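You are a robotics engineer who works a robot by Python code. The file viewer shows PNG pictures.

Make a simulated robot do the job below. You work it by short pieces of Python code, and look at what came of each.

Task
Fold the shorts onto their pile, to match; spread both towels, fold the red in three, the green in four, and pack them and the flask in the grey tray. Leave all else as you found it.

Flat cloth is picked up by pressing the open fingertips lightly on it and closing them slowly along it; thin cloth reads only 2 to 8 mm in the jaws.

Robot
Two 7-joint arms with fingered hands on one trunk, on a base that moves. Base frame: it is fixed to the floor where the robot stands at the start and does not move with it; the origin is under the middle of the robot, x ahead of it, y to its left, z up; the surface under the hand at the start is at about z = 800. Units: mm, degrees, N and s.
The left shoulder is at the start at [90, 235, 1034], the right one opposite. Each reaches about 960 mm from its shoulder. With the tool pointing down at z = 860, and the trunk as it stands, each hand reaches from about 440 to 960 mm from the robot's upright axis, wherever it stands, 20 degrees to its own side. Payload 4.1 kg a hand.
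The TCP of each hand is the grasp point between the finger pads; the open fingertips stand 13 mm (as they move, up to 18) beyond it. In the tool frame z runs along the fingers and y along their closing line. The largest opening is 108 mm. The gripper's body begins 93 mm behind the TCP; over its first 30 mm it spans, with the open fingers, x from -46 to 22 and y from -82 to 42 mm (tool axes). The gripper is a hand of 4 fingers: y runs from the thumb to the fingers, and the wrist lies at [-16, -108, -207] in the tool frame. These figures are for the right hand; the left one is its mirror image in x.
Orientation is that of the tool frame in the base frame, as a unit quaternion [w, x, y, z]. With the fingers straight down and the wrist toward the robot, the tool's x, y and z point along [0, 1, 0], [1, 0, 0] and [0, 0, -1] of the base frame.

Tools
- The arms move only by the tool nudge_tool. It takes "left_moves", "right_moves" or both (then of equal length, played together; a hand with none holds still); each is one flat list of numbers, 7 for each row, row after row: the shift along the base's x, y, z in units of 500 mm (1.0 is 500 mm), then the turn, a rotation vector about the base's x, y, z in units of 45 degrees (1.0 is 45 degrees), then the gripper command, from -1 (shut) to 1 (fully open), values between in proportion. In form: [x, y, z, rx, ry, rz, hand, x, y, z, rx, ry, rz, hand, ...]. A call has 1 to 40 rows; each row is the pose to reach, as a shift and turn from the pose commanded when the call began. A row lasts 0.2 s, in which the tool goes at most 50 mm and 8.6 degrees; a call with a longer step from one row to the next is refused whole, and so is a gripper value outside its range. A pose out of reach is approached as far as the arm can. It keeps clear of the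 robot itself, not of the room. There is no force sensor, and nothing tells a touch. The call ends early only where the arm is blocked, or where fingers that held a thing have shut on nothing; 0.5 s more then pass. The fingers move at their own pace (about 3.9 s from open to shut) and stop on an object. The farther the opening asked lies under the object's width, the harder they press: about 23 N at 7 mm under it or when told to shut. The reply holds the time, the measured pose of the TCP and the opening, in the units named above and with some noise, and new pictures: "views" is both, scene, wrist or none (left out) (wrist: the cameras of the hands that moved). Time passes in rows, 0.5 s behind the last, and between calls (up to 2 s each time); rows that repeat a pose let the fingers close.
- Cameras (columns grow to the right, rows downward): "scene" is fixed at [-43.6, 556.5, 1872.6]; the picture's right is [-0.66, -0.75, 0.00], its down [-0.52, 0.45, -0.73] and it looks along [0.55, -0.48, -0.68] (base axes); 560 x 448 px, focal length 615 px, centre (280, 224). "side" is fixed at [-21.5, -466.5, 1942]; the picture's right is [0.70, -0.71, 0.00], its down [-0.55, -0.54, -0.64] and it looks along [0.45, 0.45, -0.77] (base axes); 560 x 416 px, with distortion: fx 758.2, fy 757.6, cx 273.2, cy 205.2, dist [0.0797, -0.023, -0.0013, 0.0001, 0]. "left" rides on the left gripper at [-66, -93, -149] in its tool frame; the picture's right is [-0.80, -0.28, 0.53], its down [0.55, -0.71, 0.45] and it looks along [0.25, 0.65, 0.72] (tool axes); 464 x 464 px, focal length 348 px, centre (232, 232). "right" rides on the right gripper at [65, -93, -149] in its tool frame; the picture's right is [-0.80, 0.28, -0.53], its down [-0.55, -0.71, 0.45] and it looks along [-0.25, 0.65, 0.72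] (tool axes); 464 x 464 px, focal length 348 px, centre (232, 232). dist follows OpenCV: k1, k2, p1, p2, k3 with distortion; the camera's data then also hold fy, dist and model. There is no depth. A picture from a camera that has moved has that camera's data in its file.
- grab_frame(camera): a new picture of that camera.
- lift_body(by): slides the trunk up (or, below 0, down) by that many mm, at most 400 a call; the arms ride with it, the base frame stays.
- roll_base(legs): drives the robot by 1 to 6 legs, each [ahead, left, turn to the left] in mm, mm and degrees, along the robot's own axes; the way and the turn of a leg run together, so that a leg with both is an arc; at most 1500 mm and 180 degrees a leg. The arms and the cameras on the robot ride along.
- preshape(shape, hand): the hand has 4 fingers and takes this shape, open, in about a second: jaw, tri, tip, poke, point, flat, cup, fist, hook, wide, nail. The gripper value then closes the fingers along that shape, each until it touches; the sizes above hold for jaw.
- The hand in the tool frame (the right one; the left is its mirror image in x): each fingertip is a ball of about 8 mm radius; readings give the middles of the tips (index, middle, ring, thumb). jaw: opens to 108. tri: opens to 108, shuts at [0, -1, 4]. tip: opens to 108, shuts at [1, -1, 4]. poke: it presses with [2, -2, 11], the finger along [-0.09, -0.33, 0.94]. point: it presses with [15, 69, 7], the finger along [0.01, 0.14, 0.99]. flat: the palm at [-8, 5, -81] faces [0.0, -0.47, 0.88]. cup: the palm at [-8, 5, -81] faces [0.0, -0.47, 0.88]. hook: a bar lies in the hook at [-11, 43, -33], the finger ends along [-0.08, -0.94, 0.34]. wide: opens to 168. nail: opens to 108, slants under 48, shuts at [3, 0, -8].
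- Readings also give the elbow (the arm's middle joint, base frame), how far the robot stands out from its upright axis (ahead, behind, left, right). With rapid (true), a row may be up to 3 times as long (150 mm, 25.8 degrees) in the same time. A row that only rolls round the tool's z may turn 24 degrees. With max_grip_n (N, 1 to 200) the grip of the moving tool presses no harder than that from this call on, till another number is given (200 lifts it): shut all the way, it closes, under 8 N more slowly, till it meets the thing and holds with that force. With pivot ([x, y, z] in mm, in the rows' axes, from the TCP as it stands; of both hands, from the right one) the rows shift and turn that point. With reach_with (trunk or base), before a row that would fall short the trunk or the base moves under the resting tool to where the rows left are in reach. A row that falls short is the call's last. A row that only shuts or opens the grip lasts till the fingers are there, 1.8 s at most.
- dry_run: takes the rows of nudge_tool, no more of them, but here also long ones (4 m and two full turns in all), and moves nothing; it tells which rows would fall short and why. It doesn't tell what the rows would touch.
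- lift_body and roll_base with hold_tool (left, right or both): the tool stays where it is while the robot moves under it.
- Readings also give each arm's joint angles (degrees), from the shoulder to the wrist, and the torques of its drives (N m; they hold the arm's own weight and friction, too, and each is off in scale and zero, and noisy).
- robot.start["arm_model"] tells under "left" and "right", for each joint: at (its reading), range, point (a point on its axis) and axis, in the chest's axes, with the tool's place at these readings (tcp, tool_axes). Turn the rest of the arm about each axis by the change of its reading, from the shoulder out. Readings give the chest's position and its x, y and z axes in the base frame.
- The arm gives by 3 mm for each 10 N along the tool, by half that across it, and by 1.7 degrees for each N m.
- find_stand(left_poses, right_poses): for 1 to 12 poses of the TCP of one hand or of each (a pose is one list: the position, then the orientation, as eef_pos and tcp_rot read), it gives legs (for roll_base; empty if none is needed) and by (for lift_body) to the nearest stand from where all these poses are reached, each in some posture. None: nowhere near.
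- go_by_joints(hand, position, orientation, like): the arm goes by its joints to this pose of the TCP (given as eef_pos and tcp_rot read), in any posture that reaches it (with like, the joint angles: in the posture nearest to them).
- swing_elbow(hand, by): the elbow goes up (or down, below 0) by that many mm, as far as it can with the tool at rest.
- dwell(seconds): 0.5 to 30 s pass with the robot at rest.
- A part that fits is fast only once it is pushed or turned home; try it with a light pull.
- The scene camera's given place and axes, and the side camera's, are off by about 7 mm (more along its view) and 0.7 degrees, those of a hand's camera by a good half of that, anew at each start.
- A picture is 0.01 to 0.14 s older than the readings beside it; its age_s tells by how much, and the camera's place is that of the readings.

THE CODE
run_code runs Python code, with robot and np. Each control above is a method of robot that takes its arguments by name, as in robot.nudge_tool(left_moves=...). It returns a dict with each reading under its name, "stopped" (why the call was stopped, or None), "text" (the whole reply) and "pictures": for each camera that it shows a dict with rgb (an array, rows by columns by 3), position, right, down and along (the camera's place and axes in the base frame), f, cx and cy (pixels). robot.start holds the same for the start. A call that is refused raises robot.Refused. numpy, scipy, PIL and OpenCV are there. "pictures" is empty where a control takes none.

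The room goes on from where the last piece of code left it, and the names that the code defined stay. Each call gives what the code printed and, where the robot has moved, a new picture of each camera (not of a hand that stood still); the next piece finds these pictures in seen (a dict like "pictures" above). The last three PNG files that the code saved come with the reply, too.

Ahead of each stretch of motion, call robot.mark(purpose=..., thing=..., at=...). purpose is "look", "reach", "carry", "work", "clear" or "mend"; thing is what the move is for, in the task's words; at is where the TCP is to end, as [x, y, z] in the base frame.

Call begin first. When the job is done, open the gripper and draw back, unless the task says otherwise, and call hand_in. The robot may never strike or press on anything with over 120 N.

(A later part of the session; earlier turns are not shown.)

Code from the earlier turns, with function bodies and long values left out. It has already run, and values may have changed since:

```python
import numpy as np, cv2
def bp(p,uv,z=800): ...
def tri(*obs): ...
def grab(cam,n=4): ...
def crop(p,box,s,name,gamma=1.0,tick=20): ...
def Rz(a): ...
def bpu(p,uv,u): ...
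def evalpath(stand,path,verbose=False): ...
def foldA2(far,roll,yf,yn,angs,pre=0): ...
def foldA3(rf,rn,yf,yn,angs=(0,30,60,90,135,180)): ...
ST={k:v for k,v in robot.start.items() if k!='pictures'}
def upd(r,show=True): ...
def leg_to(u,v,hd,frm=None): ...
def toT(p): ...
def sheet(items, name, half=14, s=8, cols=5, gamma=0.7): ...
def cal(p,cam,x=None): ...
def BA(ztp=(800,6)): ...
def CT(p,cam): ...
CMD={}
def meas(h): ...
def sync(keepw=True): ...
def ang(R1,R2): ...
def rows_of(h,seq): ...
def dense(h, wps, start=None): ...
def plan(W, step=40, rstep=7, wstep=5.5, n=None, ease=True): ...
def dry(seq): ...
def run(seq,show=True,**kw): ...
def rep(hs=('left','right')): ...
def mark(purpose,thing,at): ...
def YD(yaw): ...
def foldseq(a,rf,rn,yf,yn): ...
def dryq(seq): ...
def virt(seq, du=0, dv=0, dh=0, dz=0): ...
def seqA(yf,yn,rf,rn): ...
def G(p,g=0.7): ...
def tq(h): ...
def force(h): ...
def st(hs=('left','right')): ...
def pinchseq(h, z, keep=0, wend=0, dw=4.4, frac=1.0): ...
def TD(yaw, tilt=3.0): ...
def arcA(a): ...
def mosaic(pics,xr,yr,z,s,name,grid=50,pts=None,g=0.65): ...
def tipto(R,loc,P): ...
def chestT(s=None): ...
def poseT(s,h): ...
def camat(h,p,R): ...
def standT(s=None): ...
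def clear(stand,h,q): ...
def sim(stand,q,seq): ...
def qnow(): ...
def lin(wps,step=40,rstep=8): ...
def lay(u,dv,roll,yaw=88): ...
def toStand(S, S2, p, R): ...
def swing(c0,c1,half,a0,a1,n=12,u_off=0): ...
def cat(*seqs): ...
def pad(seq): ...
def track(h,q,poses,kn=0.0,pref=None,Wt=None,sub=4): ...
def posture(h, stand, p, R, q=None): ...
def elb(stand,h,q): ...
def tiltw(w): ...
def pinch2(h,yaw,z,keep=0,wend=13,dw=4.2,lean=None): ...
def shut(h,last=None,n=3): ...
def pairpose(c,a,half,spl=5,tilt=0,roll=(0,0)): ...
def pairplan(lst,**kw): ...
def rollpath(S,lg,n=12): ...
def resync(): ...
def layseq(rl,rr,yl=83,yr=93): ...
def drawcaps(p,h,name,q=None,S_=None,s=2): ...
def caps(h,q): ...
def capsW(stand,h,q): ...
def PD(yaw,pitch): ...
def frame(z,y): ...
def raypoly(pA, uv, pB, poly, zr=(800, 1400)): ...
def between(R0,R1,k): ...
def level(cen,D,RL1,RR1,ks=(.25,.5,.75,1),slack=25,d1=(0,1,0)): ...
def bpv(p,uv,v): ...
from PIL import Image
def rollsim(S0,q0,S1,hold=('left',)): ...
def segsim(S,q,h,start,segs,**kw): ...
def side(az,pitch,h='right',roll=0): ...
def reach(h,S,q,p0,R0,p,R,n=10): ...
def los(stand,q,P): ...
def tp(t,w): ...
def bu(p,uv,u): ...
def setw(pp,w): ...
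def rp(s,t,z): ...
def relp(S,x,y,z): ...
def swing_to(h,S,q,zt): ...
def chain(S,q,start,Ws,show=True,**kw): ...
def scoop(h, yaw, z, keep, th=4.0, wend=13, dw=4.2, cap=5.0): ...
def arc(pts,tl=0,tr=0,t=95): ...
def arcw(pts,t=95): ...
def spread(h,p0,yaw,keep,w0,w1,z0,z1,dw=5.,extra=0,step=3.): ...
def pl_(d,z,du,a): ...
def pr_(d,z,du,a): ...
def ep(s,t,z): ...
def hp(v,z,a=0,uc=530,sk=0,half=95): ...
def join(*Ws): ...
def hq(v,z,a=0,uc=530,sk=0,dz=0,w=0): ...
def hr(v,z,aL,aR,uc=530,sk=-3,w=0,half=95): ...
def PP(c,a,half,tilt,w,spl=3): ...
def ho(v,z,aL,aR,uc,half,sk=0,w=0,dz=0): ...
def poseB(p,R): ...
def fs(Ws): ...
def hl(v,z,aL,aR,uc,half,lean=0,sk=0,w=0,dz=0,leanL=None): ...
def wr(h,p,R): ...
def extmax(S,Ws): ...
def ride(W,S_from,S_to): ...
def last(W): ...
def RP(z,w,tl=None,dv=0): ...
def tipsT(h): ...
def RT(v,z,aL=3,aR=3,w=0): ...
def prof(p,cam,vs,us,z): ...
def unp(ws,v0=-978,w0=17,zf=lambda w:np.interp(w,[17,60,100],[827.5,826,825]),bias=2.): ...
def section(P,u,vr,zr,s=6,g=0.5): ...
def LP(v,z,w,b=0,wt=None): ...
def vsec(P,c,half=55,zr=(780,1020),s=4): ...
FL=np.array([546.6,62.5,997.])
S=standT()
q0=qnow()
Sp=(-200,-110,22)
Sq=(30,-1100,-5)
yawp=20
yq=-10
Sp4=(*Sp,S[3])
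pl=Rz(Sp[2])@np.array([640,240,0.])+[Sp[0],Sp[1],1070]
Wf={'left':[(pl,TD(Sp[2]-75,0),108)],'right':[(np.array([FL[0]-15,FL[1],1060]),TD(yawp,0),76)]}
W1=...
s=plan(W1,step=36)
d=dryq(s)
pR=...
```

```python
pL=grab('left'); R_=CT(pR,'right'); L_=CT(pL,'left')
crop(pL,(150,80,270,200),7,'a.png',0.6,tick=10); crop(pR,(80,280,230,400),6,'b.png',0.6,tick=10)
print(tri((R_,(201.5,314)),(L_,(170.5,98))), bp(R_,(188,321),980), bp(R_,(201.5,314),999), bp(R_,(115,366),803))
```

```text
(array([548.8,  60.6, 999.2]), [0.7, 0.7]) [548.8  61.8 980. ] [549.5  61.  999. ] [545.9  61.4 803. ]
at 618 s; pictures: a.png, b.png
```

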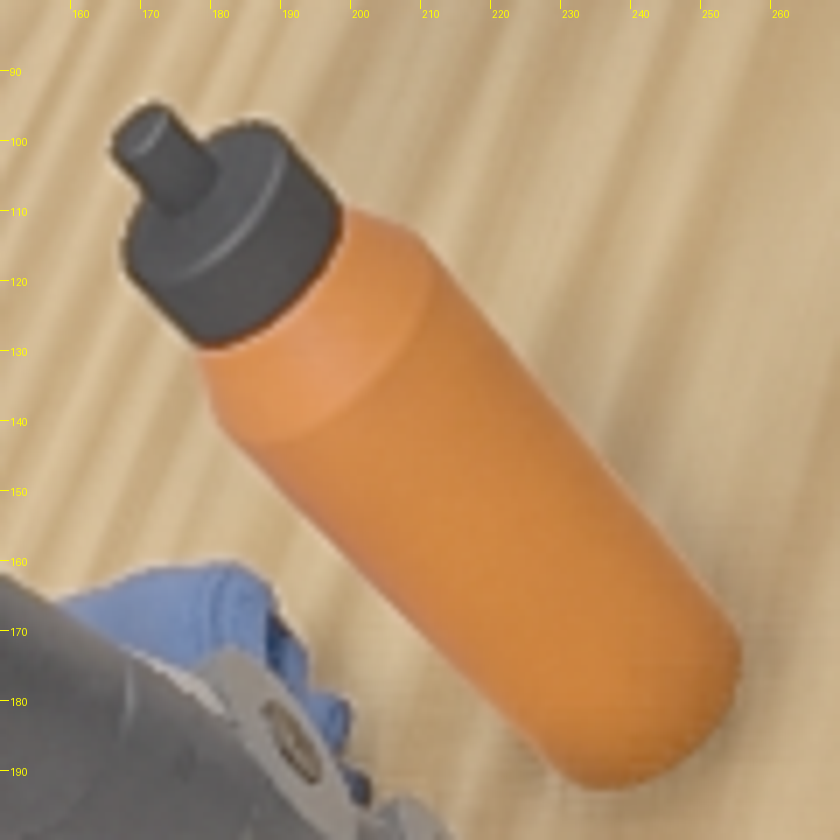

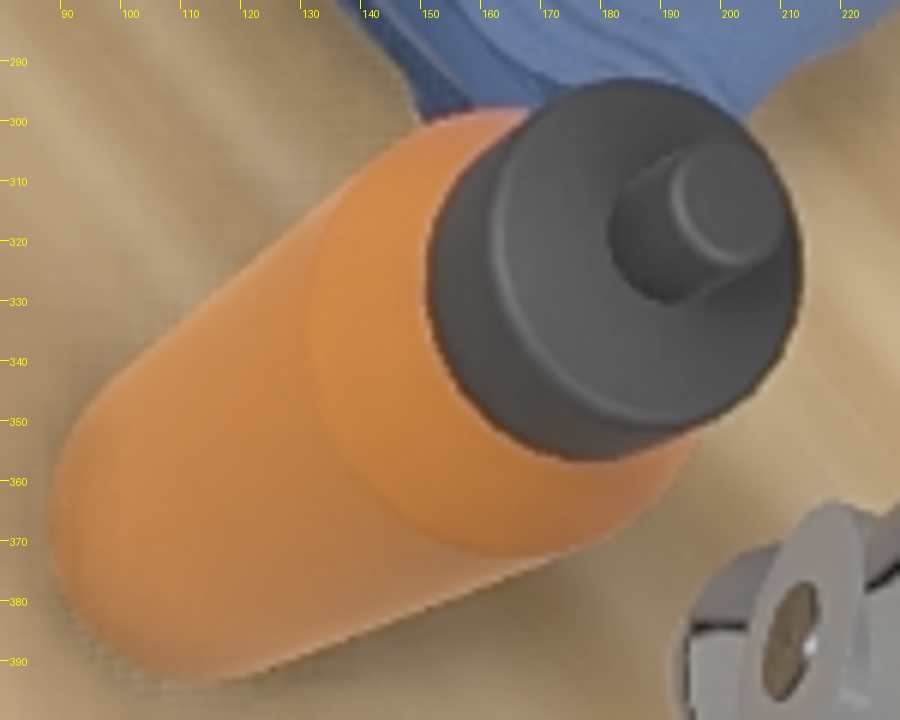

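```python
CMD['left'][2]=108.; CMD['right'][2]=76.
Rg=TD(yawp,2.5); pg=np.array([548.6,61.3,971.5])
s=plan({'right':[(pg+[0,0,42],Rg,70),(pg,Rg,62)]},step=24)
s['right']+=[(pg,Rg,w) for w in(56,50,45,40,30,0,0)]
print(dryq(s)); run(s,show=False); st(['right']); print(ST['right_fingertips'])
pL=grab('left');pR=grab('right')
crop(pL,(110,40,290,220),5,'a.png',0.6,tick=10); crop(pR,(60,160,400,464),2.8,'b.png',0.6)
```

```text
every row is in reach
  right cmd z 971.5 err [ 0.3  0.7 -0.3] w 36.8 tipz [3.5, 3.6, -0.1, 1.5] F [-5.9 -6.5 37.2]
[[10.0, 28.3, 3.5], [-8.2, 27.6, 3.6], [-26.8, 22.0, -0.1], [-1.3, -23.2, 1.5]]
at 622 s; pictures: scene, right, side, a.png, b.png
```

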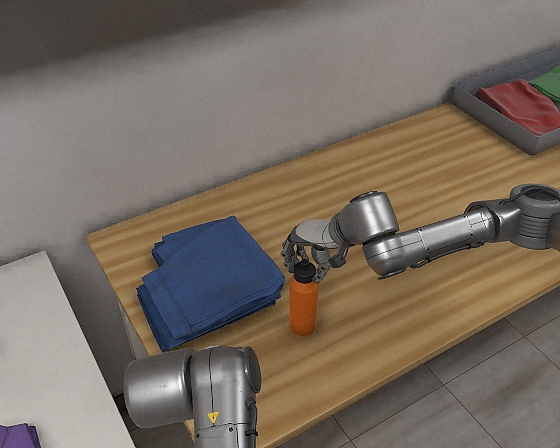

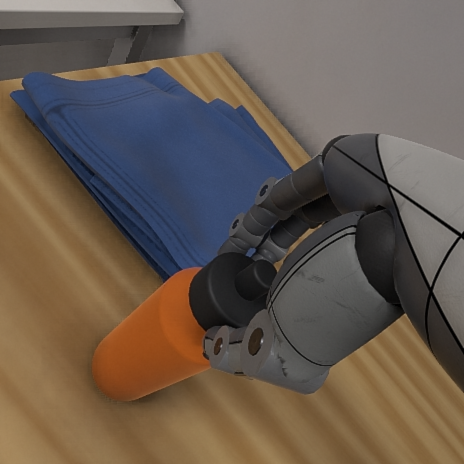

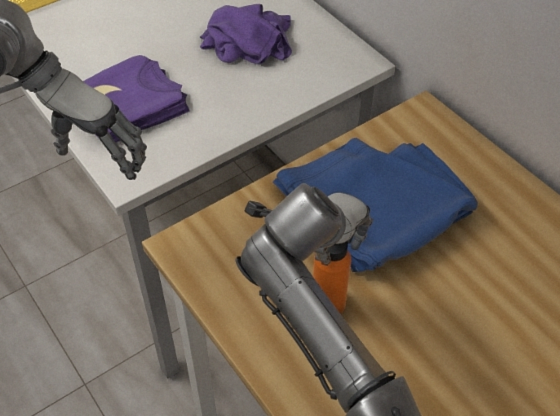

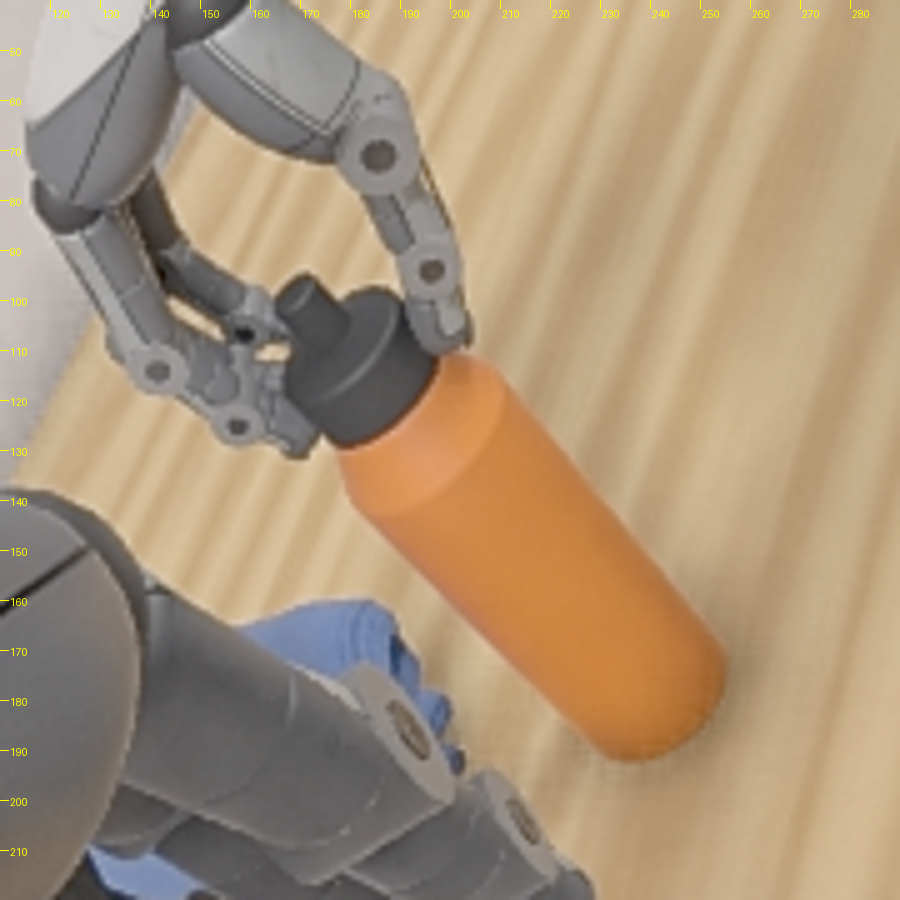

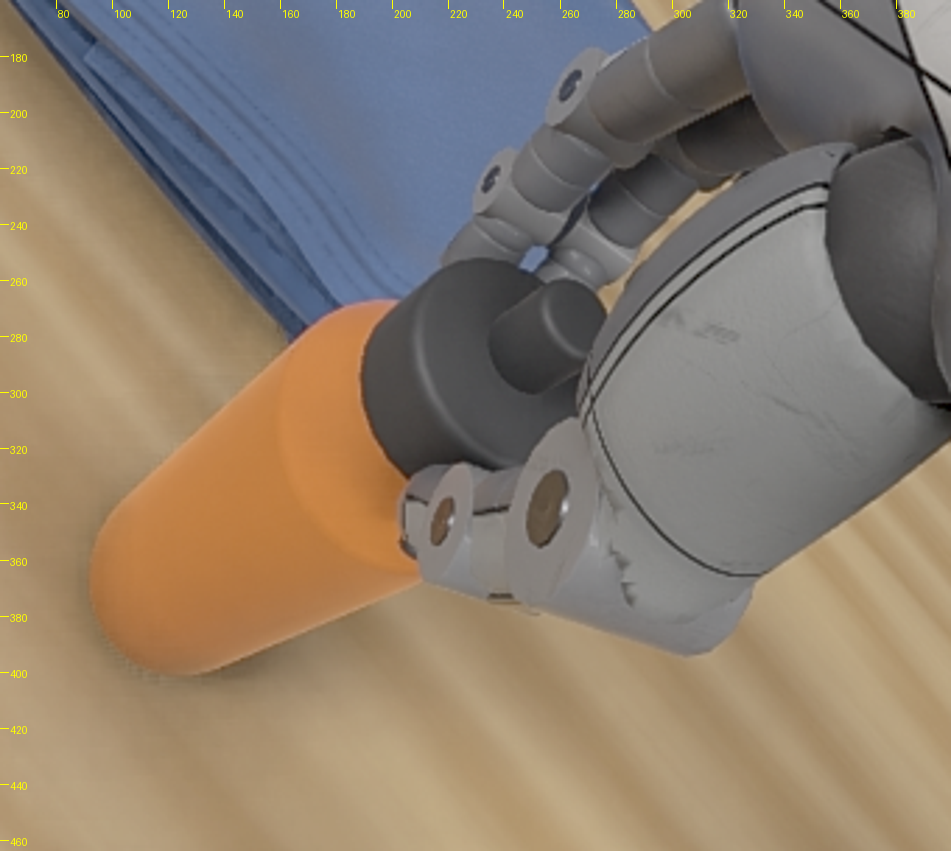

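```python
S=standT(); Sq4=(*Sq,S[3])
up=(*toStand(Sq4,S,np.array([790,-1335,1070.]),TD(yq,2.5)),0); print(up[0])
mark('carry','flask',[790,-1348,977])
s=plan({'right':[(pg+[0,0,30],Rg,0),(pg+[8,-8,72],between(Rg,up[1],.4),0),up]},step=18); print(dryq(s)); run(s,show=False); st(['right'])
pL=grab('left');pR2=grab('right')
Image.fromarray(np.hstack([G(pR,.6)['rgb'],G(pR2,.6)['rgb'],G(pL,.6)['rgb']])).save('w.png')
```

```text
[ 579.3   27.  1070. ]
every row is in reach
  right cmd z 1070.0 err [ 0.5 -0.3  0.2] w 36.3 tipz [3.5, 3.6, -0.1, 1.5] F [-8.7 -5.7 36.9]
at 624 s; pictures: scene, right, side, w.png
```

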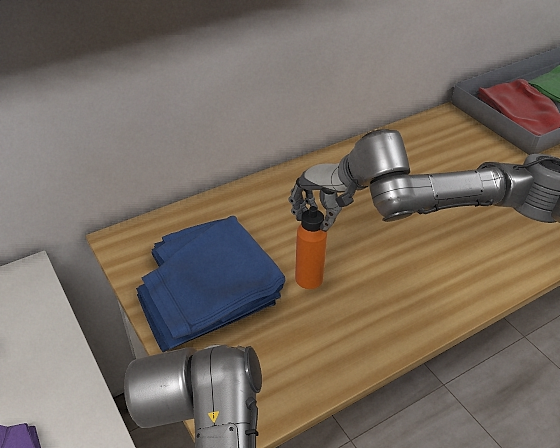

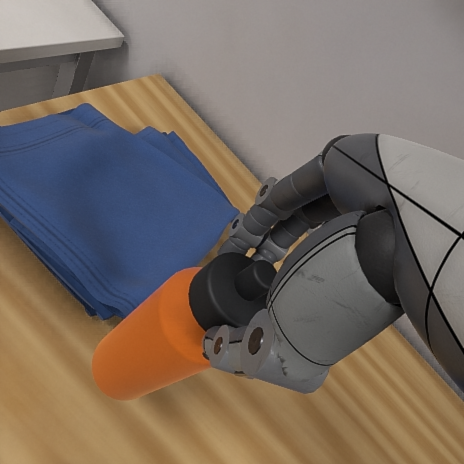

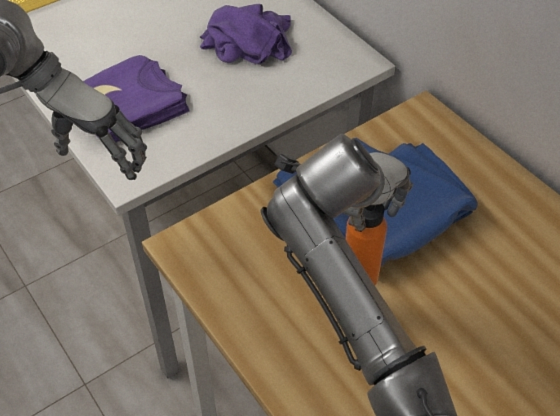

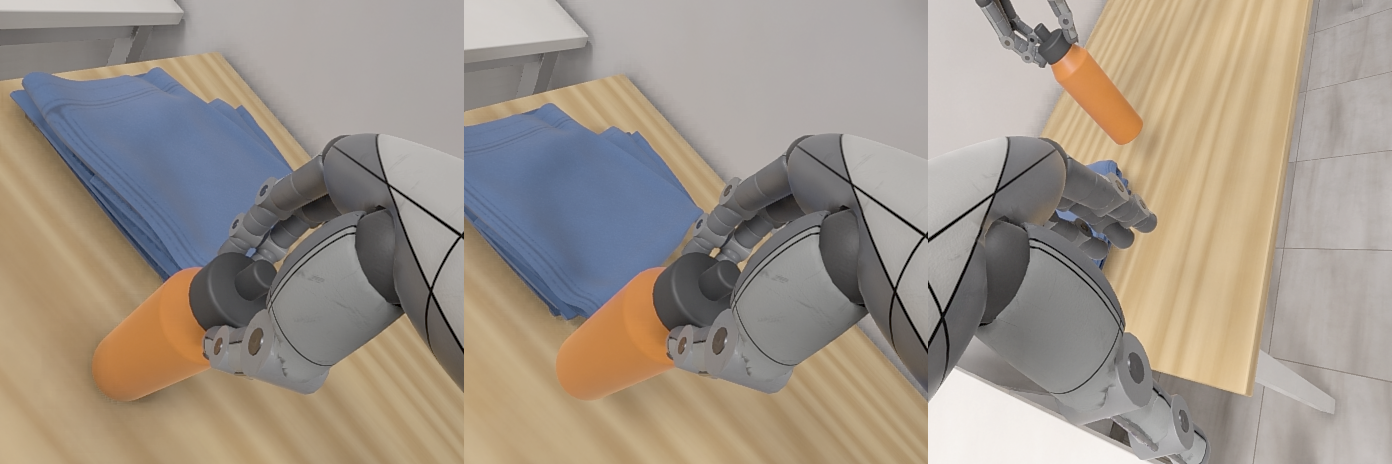

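```python
lg=leg_to(*Sq); S=standT(); print(lg)
path=rollpath(S,lg,8)
print([toStand(S,x,CMD['right'][0],CMD['right'][1])[0][:2].round().tolist() for x in path],[np.round(x[:2]).tolist() for x in path])
r=robot.roll_base(legs=[lg]); upd(r); sync(); print(standT())
pL=grab('left');pR=grab('right')
Image.fromarray(np.hstack([G(pL,.55)['rgb'],G(pR,.55)['rgb']])).resize((1600,800),Image.LANCZOS).save('w.png')
mosaic([('left',pL),('right',pR)],(680,1080),(-1450,-1080),812,2,'m.png')
```

```text
[86.38248088310426, -1024.6289224270156, -27.0]
[[640.0, -136.0], [692.0, -302.0], [734.0, -471.0], [765.0, -642.0], [787.0, -814.0], [798.0, -988.0], [799.0, -1161.0], [790.0, -1335.0]] [[-150.0, -225.0], [-102.0, -344.0], [-62.0, -466.0], [-29.0, -590.0], [-3.0, -716.0], [16.0, -843.0], [27.0, -972.0], [30.0, -1100.0]]
t 630.1 stopped None | base [-152.6, -1092.0, -14.7] chest z 1180.5
  left T [ 694.9 -917.5 1069.8] w 103.7 q [74.4, 70.9, -55.7, 101.8, 114.5, -67.4, -28.8]
  right T [  793.5 -1332.7  1070.1] w 35.5 q [72.7, 44.8, -52.8, 95.5, 48.5, -87.2, 63.6]
(np.float64(35.495527780726974), np.float64(-1102.0393947167079), -4.899999999999999, 1180.5)
at 630 s; pictures: scene, right, left, side, w.png, m.png
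```

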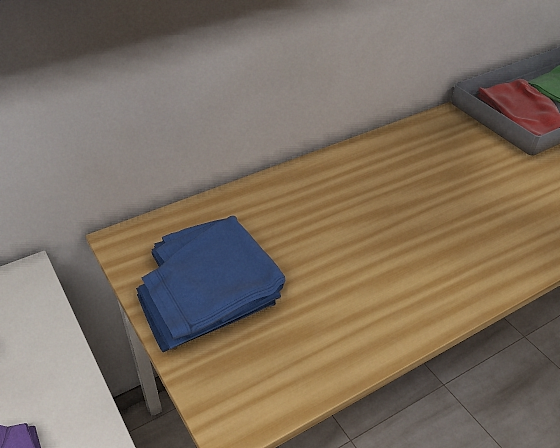

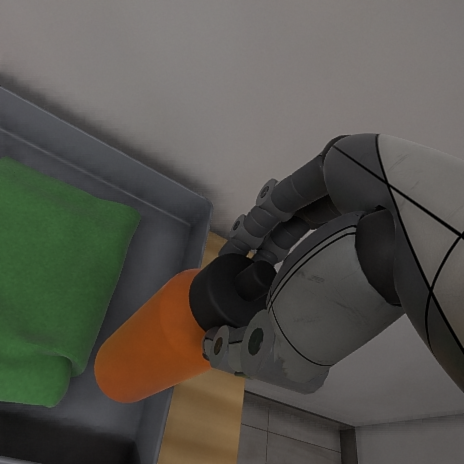

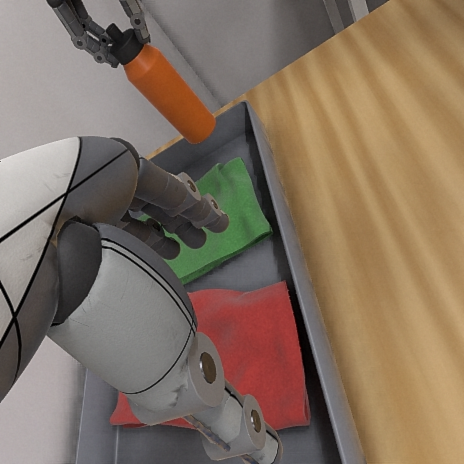

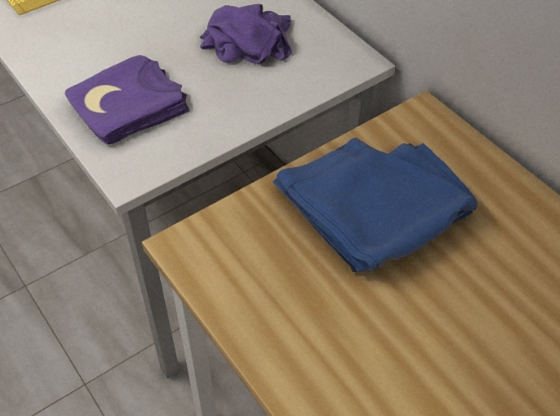

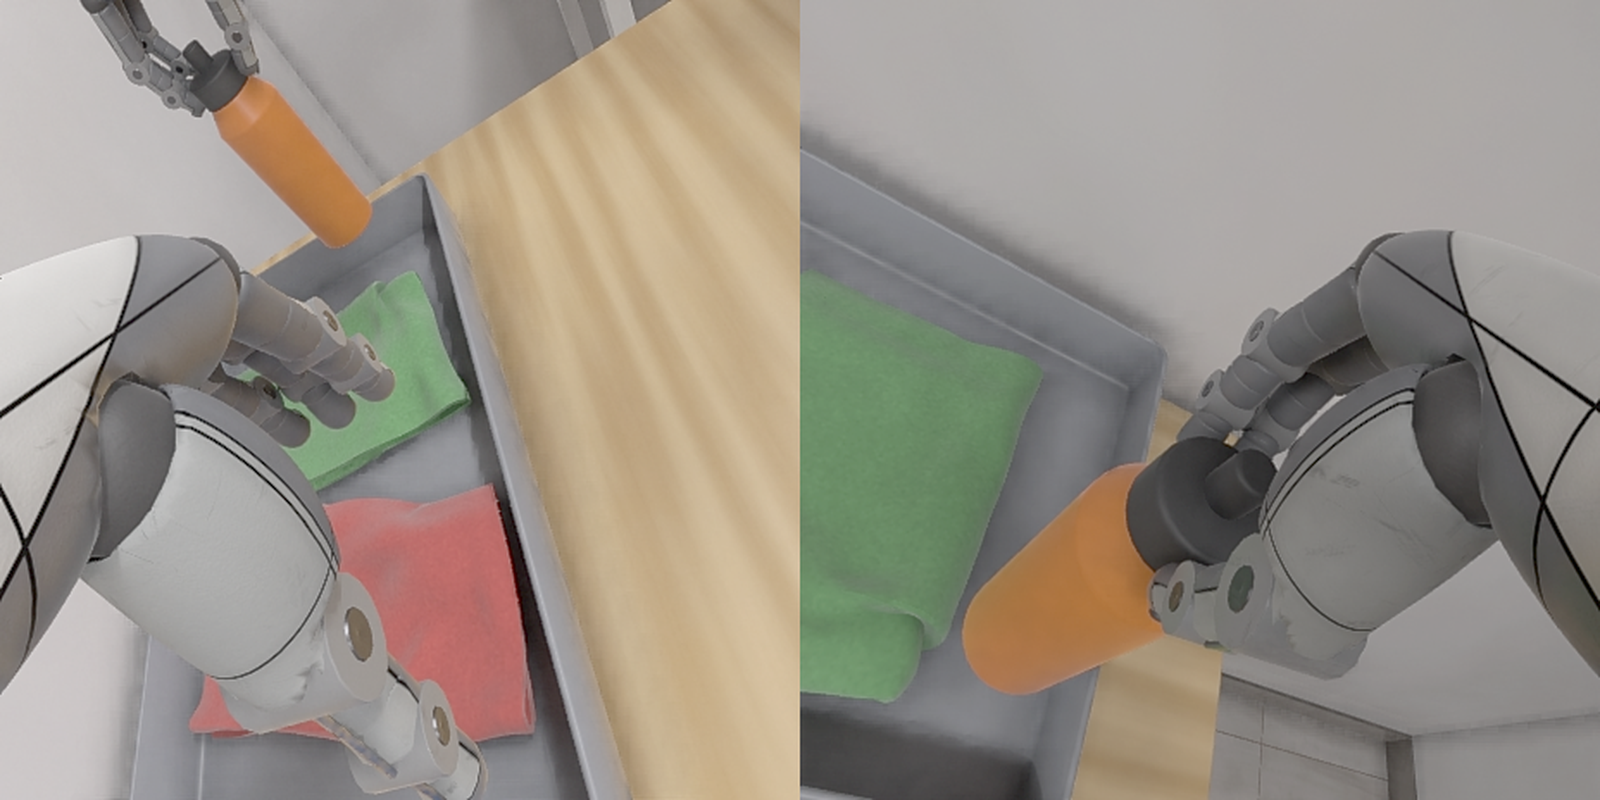

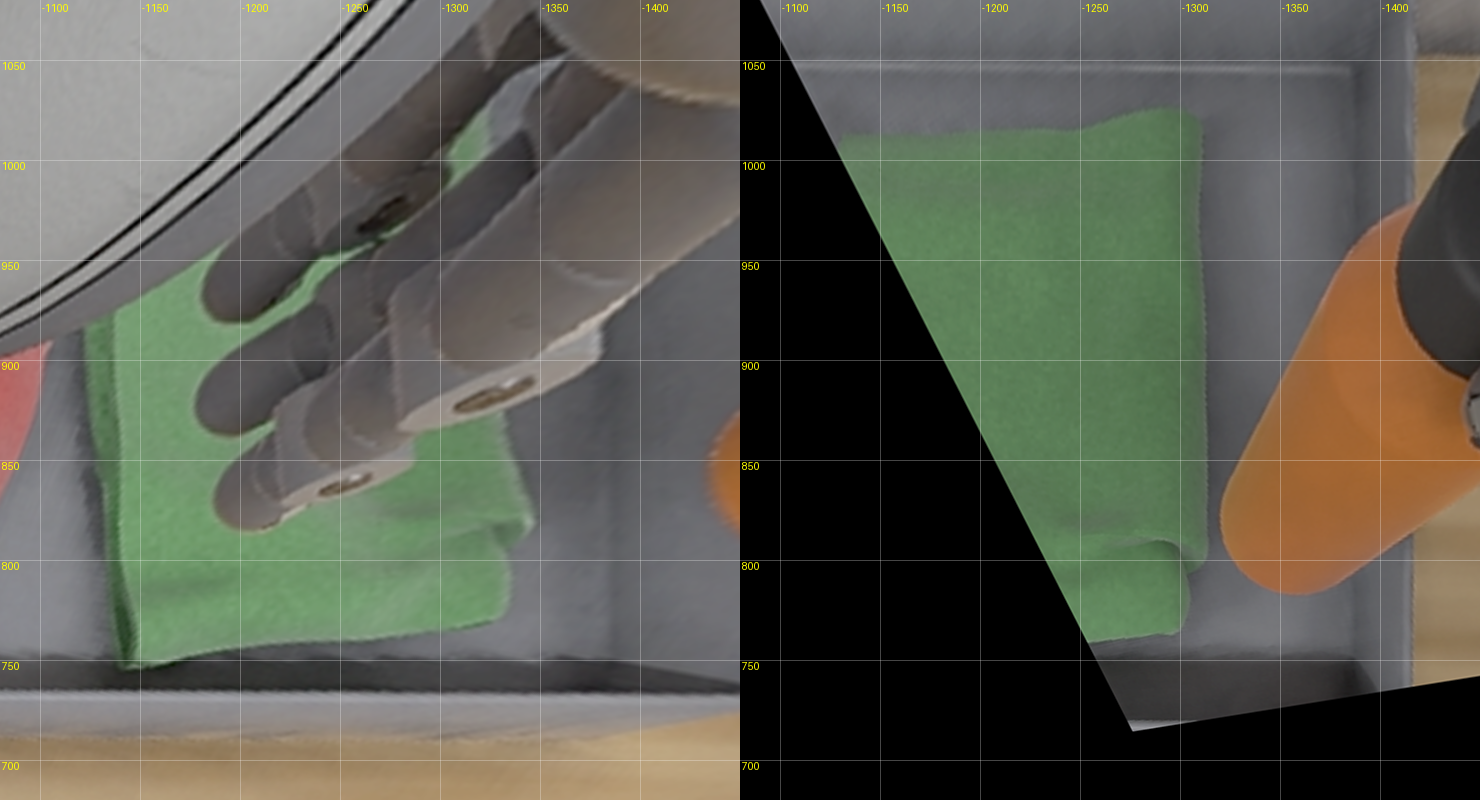

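```python
CMD['right'][2]=0.; Rq=TD(yq,2.5); pq=np.array([768,-1347,976.])
mark('carry','flask',pq)
s=plan({'right':[(pq+[2,1,66],Rq,0),(pq+[0,0,12],Rq,0)]},step=20)
s['right']+=[(pq+[0,0,dz],Rq,0) for dz in(7,3,0,-1)]
print(dryq(s)); st(['right']); run(s,show=False); st(['right'])
pL=grab('left');pR=grab('right')
crop(pL,(140,40,320,260),4.5,'a.png',0.6); crop(pR,(0,200,300,464),3.2,'b.png',0.55)
```

```text
every row is in reach
  right cmd z 1070.1 err [0. 0. 0.] w 35.5 tipz [4.3, 3.7, -0.1, 1.7] F [-11.4  -1.8  38. ]
  right cmd z 975.0 err [-0.7 -0.5  1.5] w 35.7 tipz [4.2, 3.6, -0.1, 1.7] F [-7.  -2.  34.3]
at 633 s; pictures: scene, right, side, a.png, b.png
```

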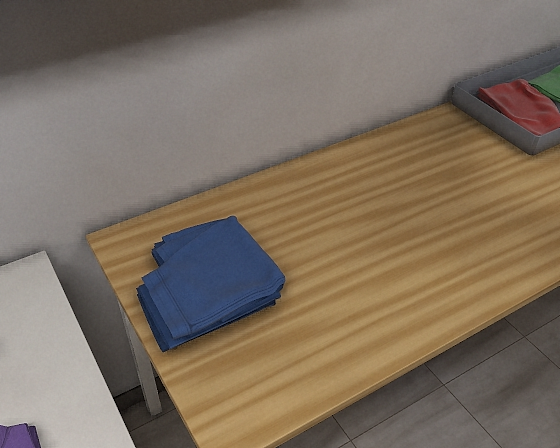

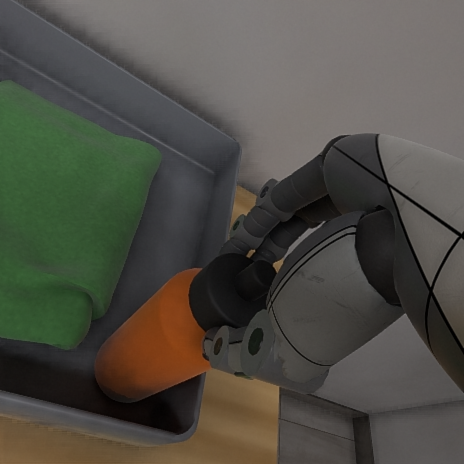

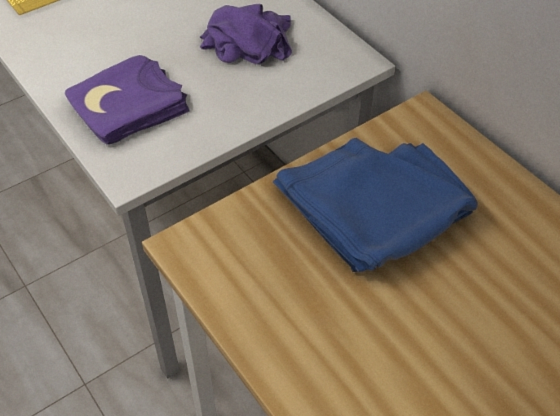

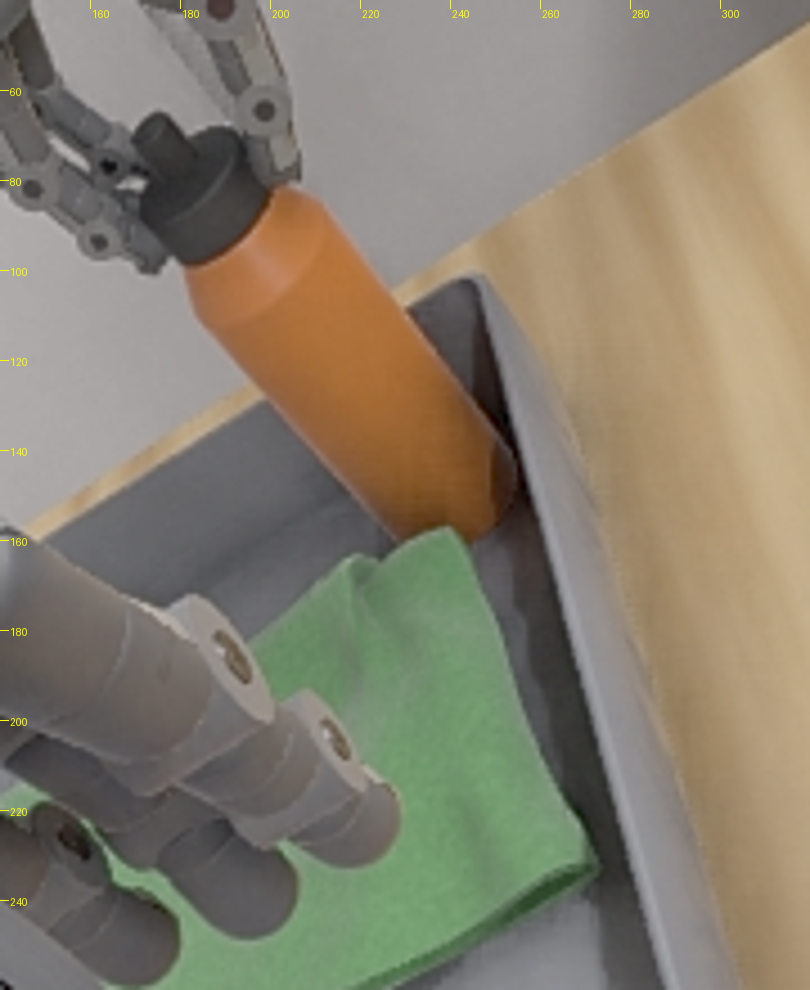

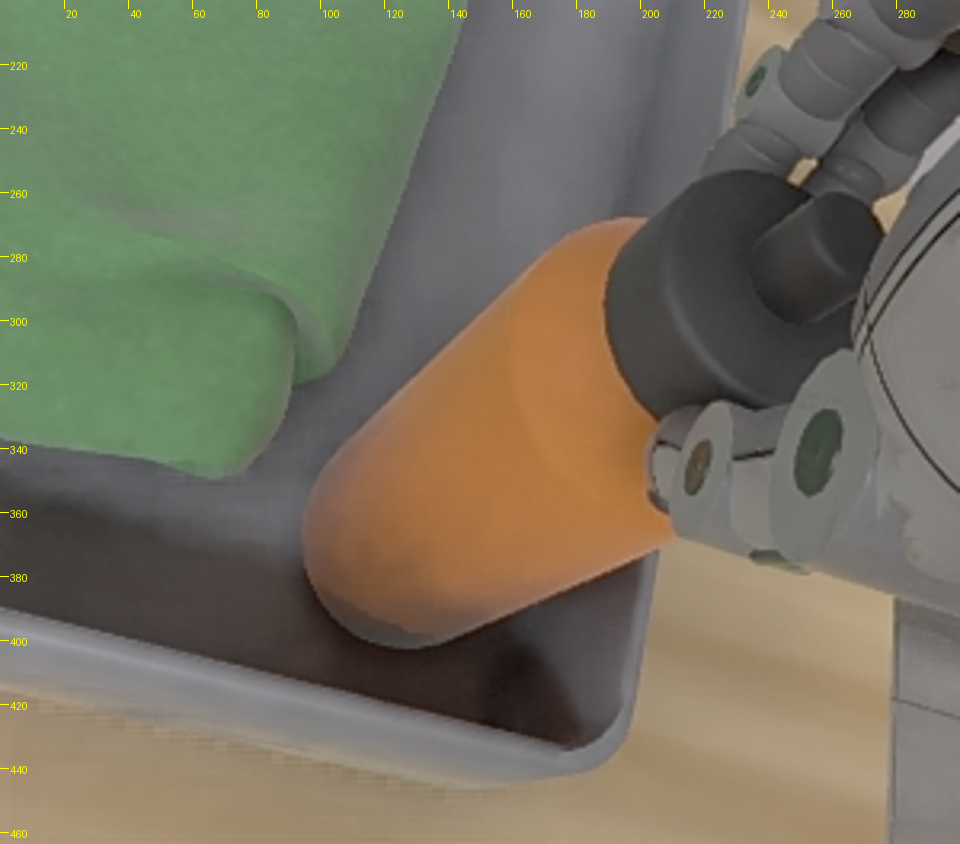

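```python
mark('clear','flask',[650,-1200,1090])
p=pq+[0,0,0.]
s={'right':[(p,Rq,w) for w in(36,42,48,54,60,66)]}
save=list(CMD['right']); CMD['right']=list(s['right'][-1])
s2=plan({'right':[(p+[0,0,55],Rq,85),(p+[-35,30,100],TD(yq,0),100),(np.array([660,-1220,1095.]),TD(yq,0),108)]},step=28)
CMD['right']=save; s=cat(s,s2)
print(dryq(s)); run(s)
pL=grab('left');pR=grab('right'); pS=grab('scene')
Image.fromarray(np.hstack([G(pL,.55)['rgb'],G(pR,.55)['rgb']])).resize((1600,800),Image.LANCZOS).save('w.png')
mosaic([('left',pL),('right',pR)],(680,1090),(-1420,-820),817,1.45,'m.png')
crop(pS,(440,30,560,170),7,'a.png',0.6)
```

```text
every row is in reach
t 637.9 chest z 1179.9
  right [  659.8 -1220.2  1095.2] err [-0.2 -0.2  0.2] 0.3deg w 104.8 q [  82.   45.  -60.  120.   58. -101.   90.] elb [  443.2 -1531.9  1209. ]
at 638 s; pictures: scene, right, side, w.png, m.png, a.png
```

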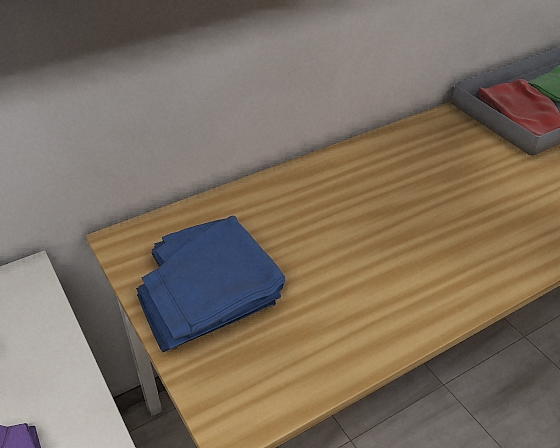

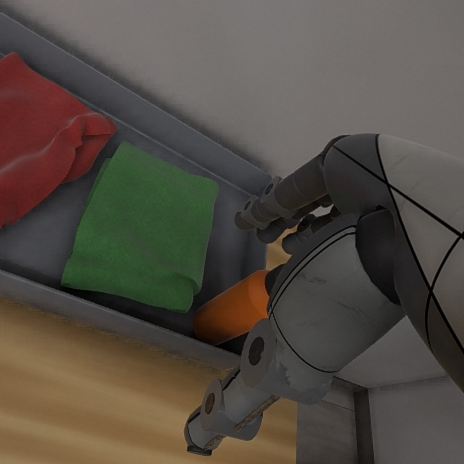

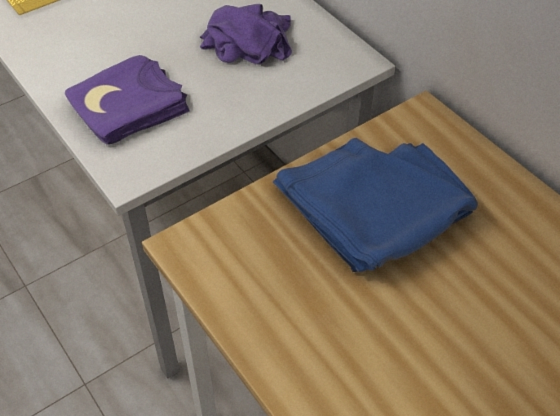

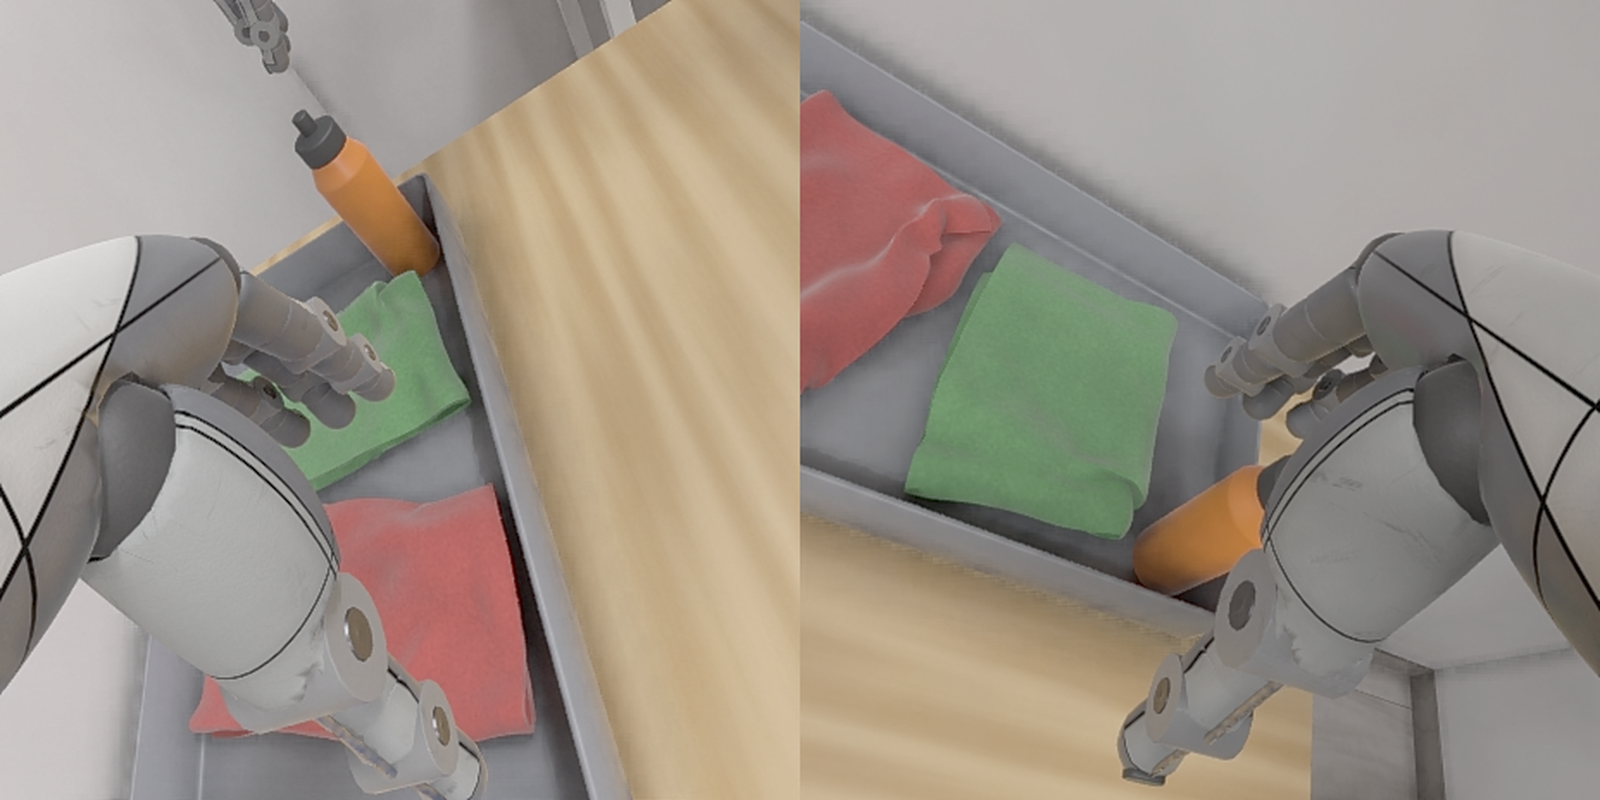

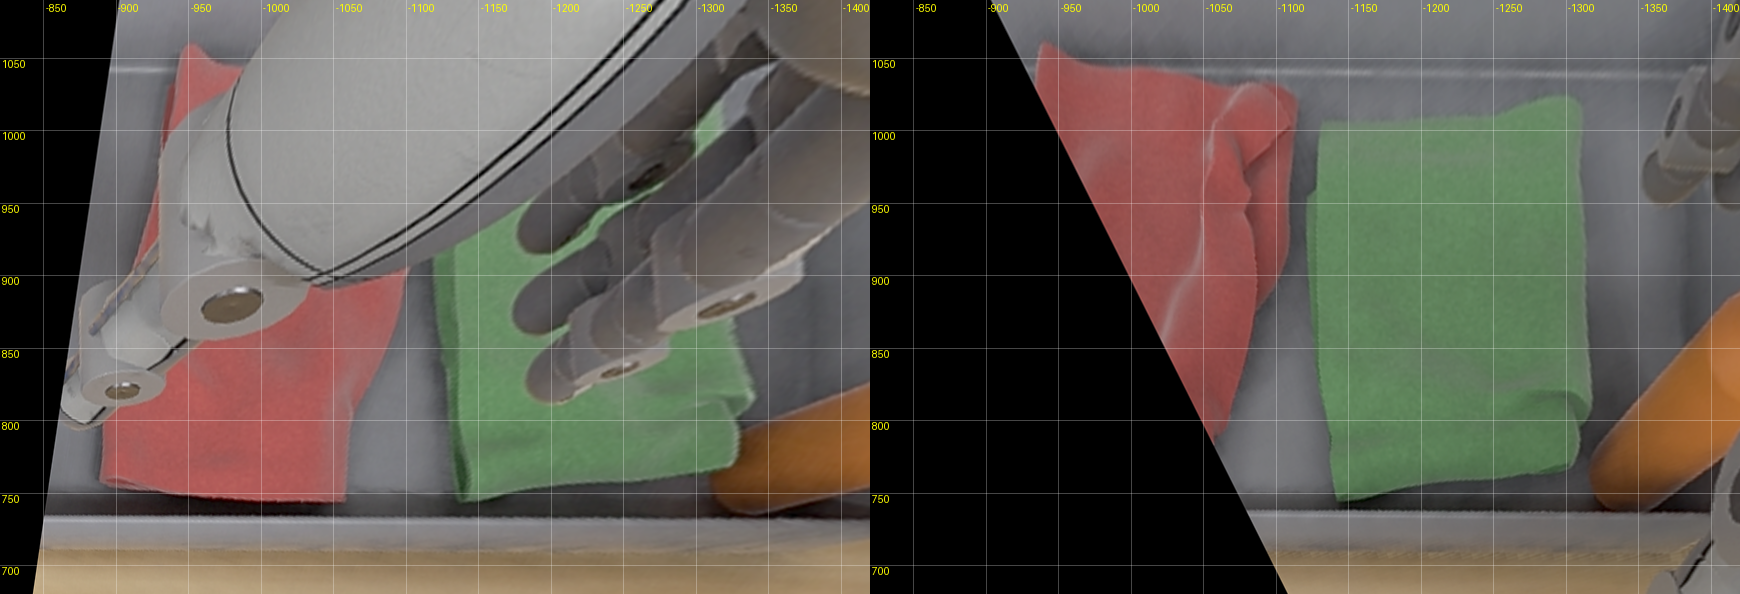

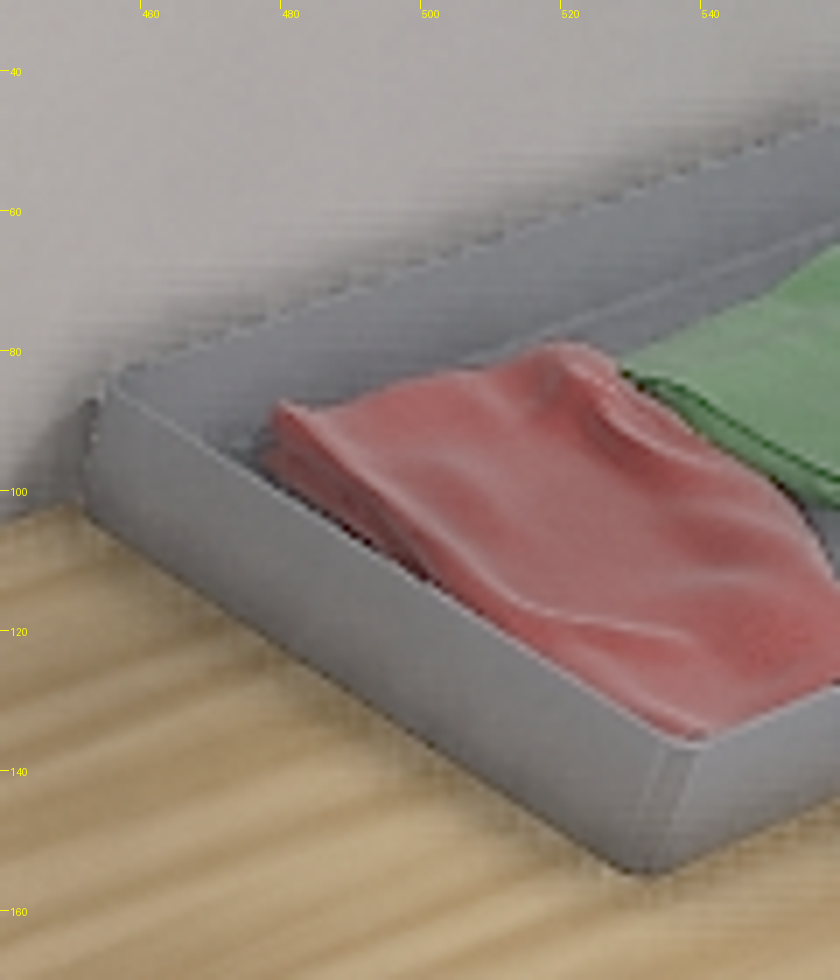

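```python
pS=grab('scene',6); pD=grab('side',6)
s0=robot.start['pictures']['scene']['rgb']; d0=robot.start['pictures']['side']['rgb']
o=Image.new('RGB',(1120,448+416))
o.paste(Image.fromarray(s0),(0,0)); o.paste(Image.fromarray(pS['rgb']),(560,0)); o.paste(Image.fromarray(d0),(0,448)); o.paste(Image.fromarray(pD['rgb']),(560,448))
o.resize((1568,1210),Image.LANCZOS).save('a.png')
a=crop(s0,(440,40,560,165),5,None,0.6); b=crop(pS,(440,40,560,165),5,None,0.6)
o=Image.new('RGB',(1200,625)); o.paste(a,(0,0)); o.paste(b,(600,0)); o.save('b.png')
pL=grab('left'); pR=grab('right'); L_=CT(pL,'left')
print('flask top',bpv(L_,(175,67),-1347),'base',bp(L_,(240,150),806)); rep()
```

```text
flask top [  764.6 -1347.   1004.7] base [  770.3 -1355.5   806. ]
t 637.9 chest z 1179.9
  left [ 695.  -917.5 1069.7] err [ 0.1  0.  -0.1] 0.0deg w 103.7 q [ 74.  71. -56. 102. 114. -68. -29.] elb [ 413.1 -605.5 1235. ]
  right [  659.8 -1220.2  1095.2] err [-0.2 -0.2  0.2] 0.3deg w 104.8 q [  82.   45.  -60.  120.   58. -101.   90.] elb [  443.2 -1531.9  1209. ]
at 638 s; pictures: a.png, b.png
```

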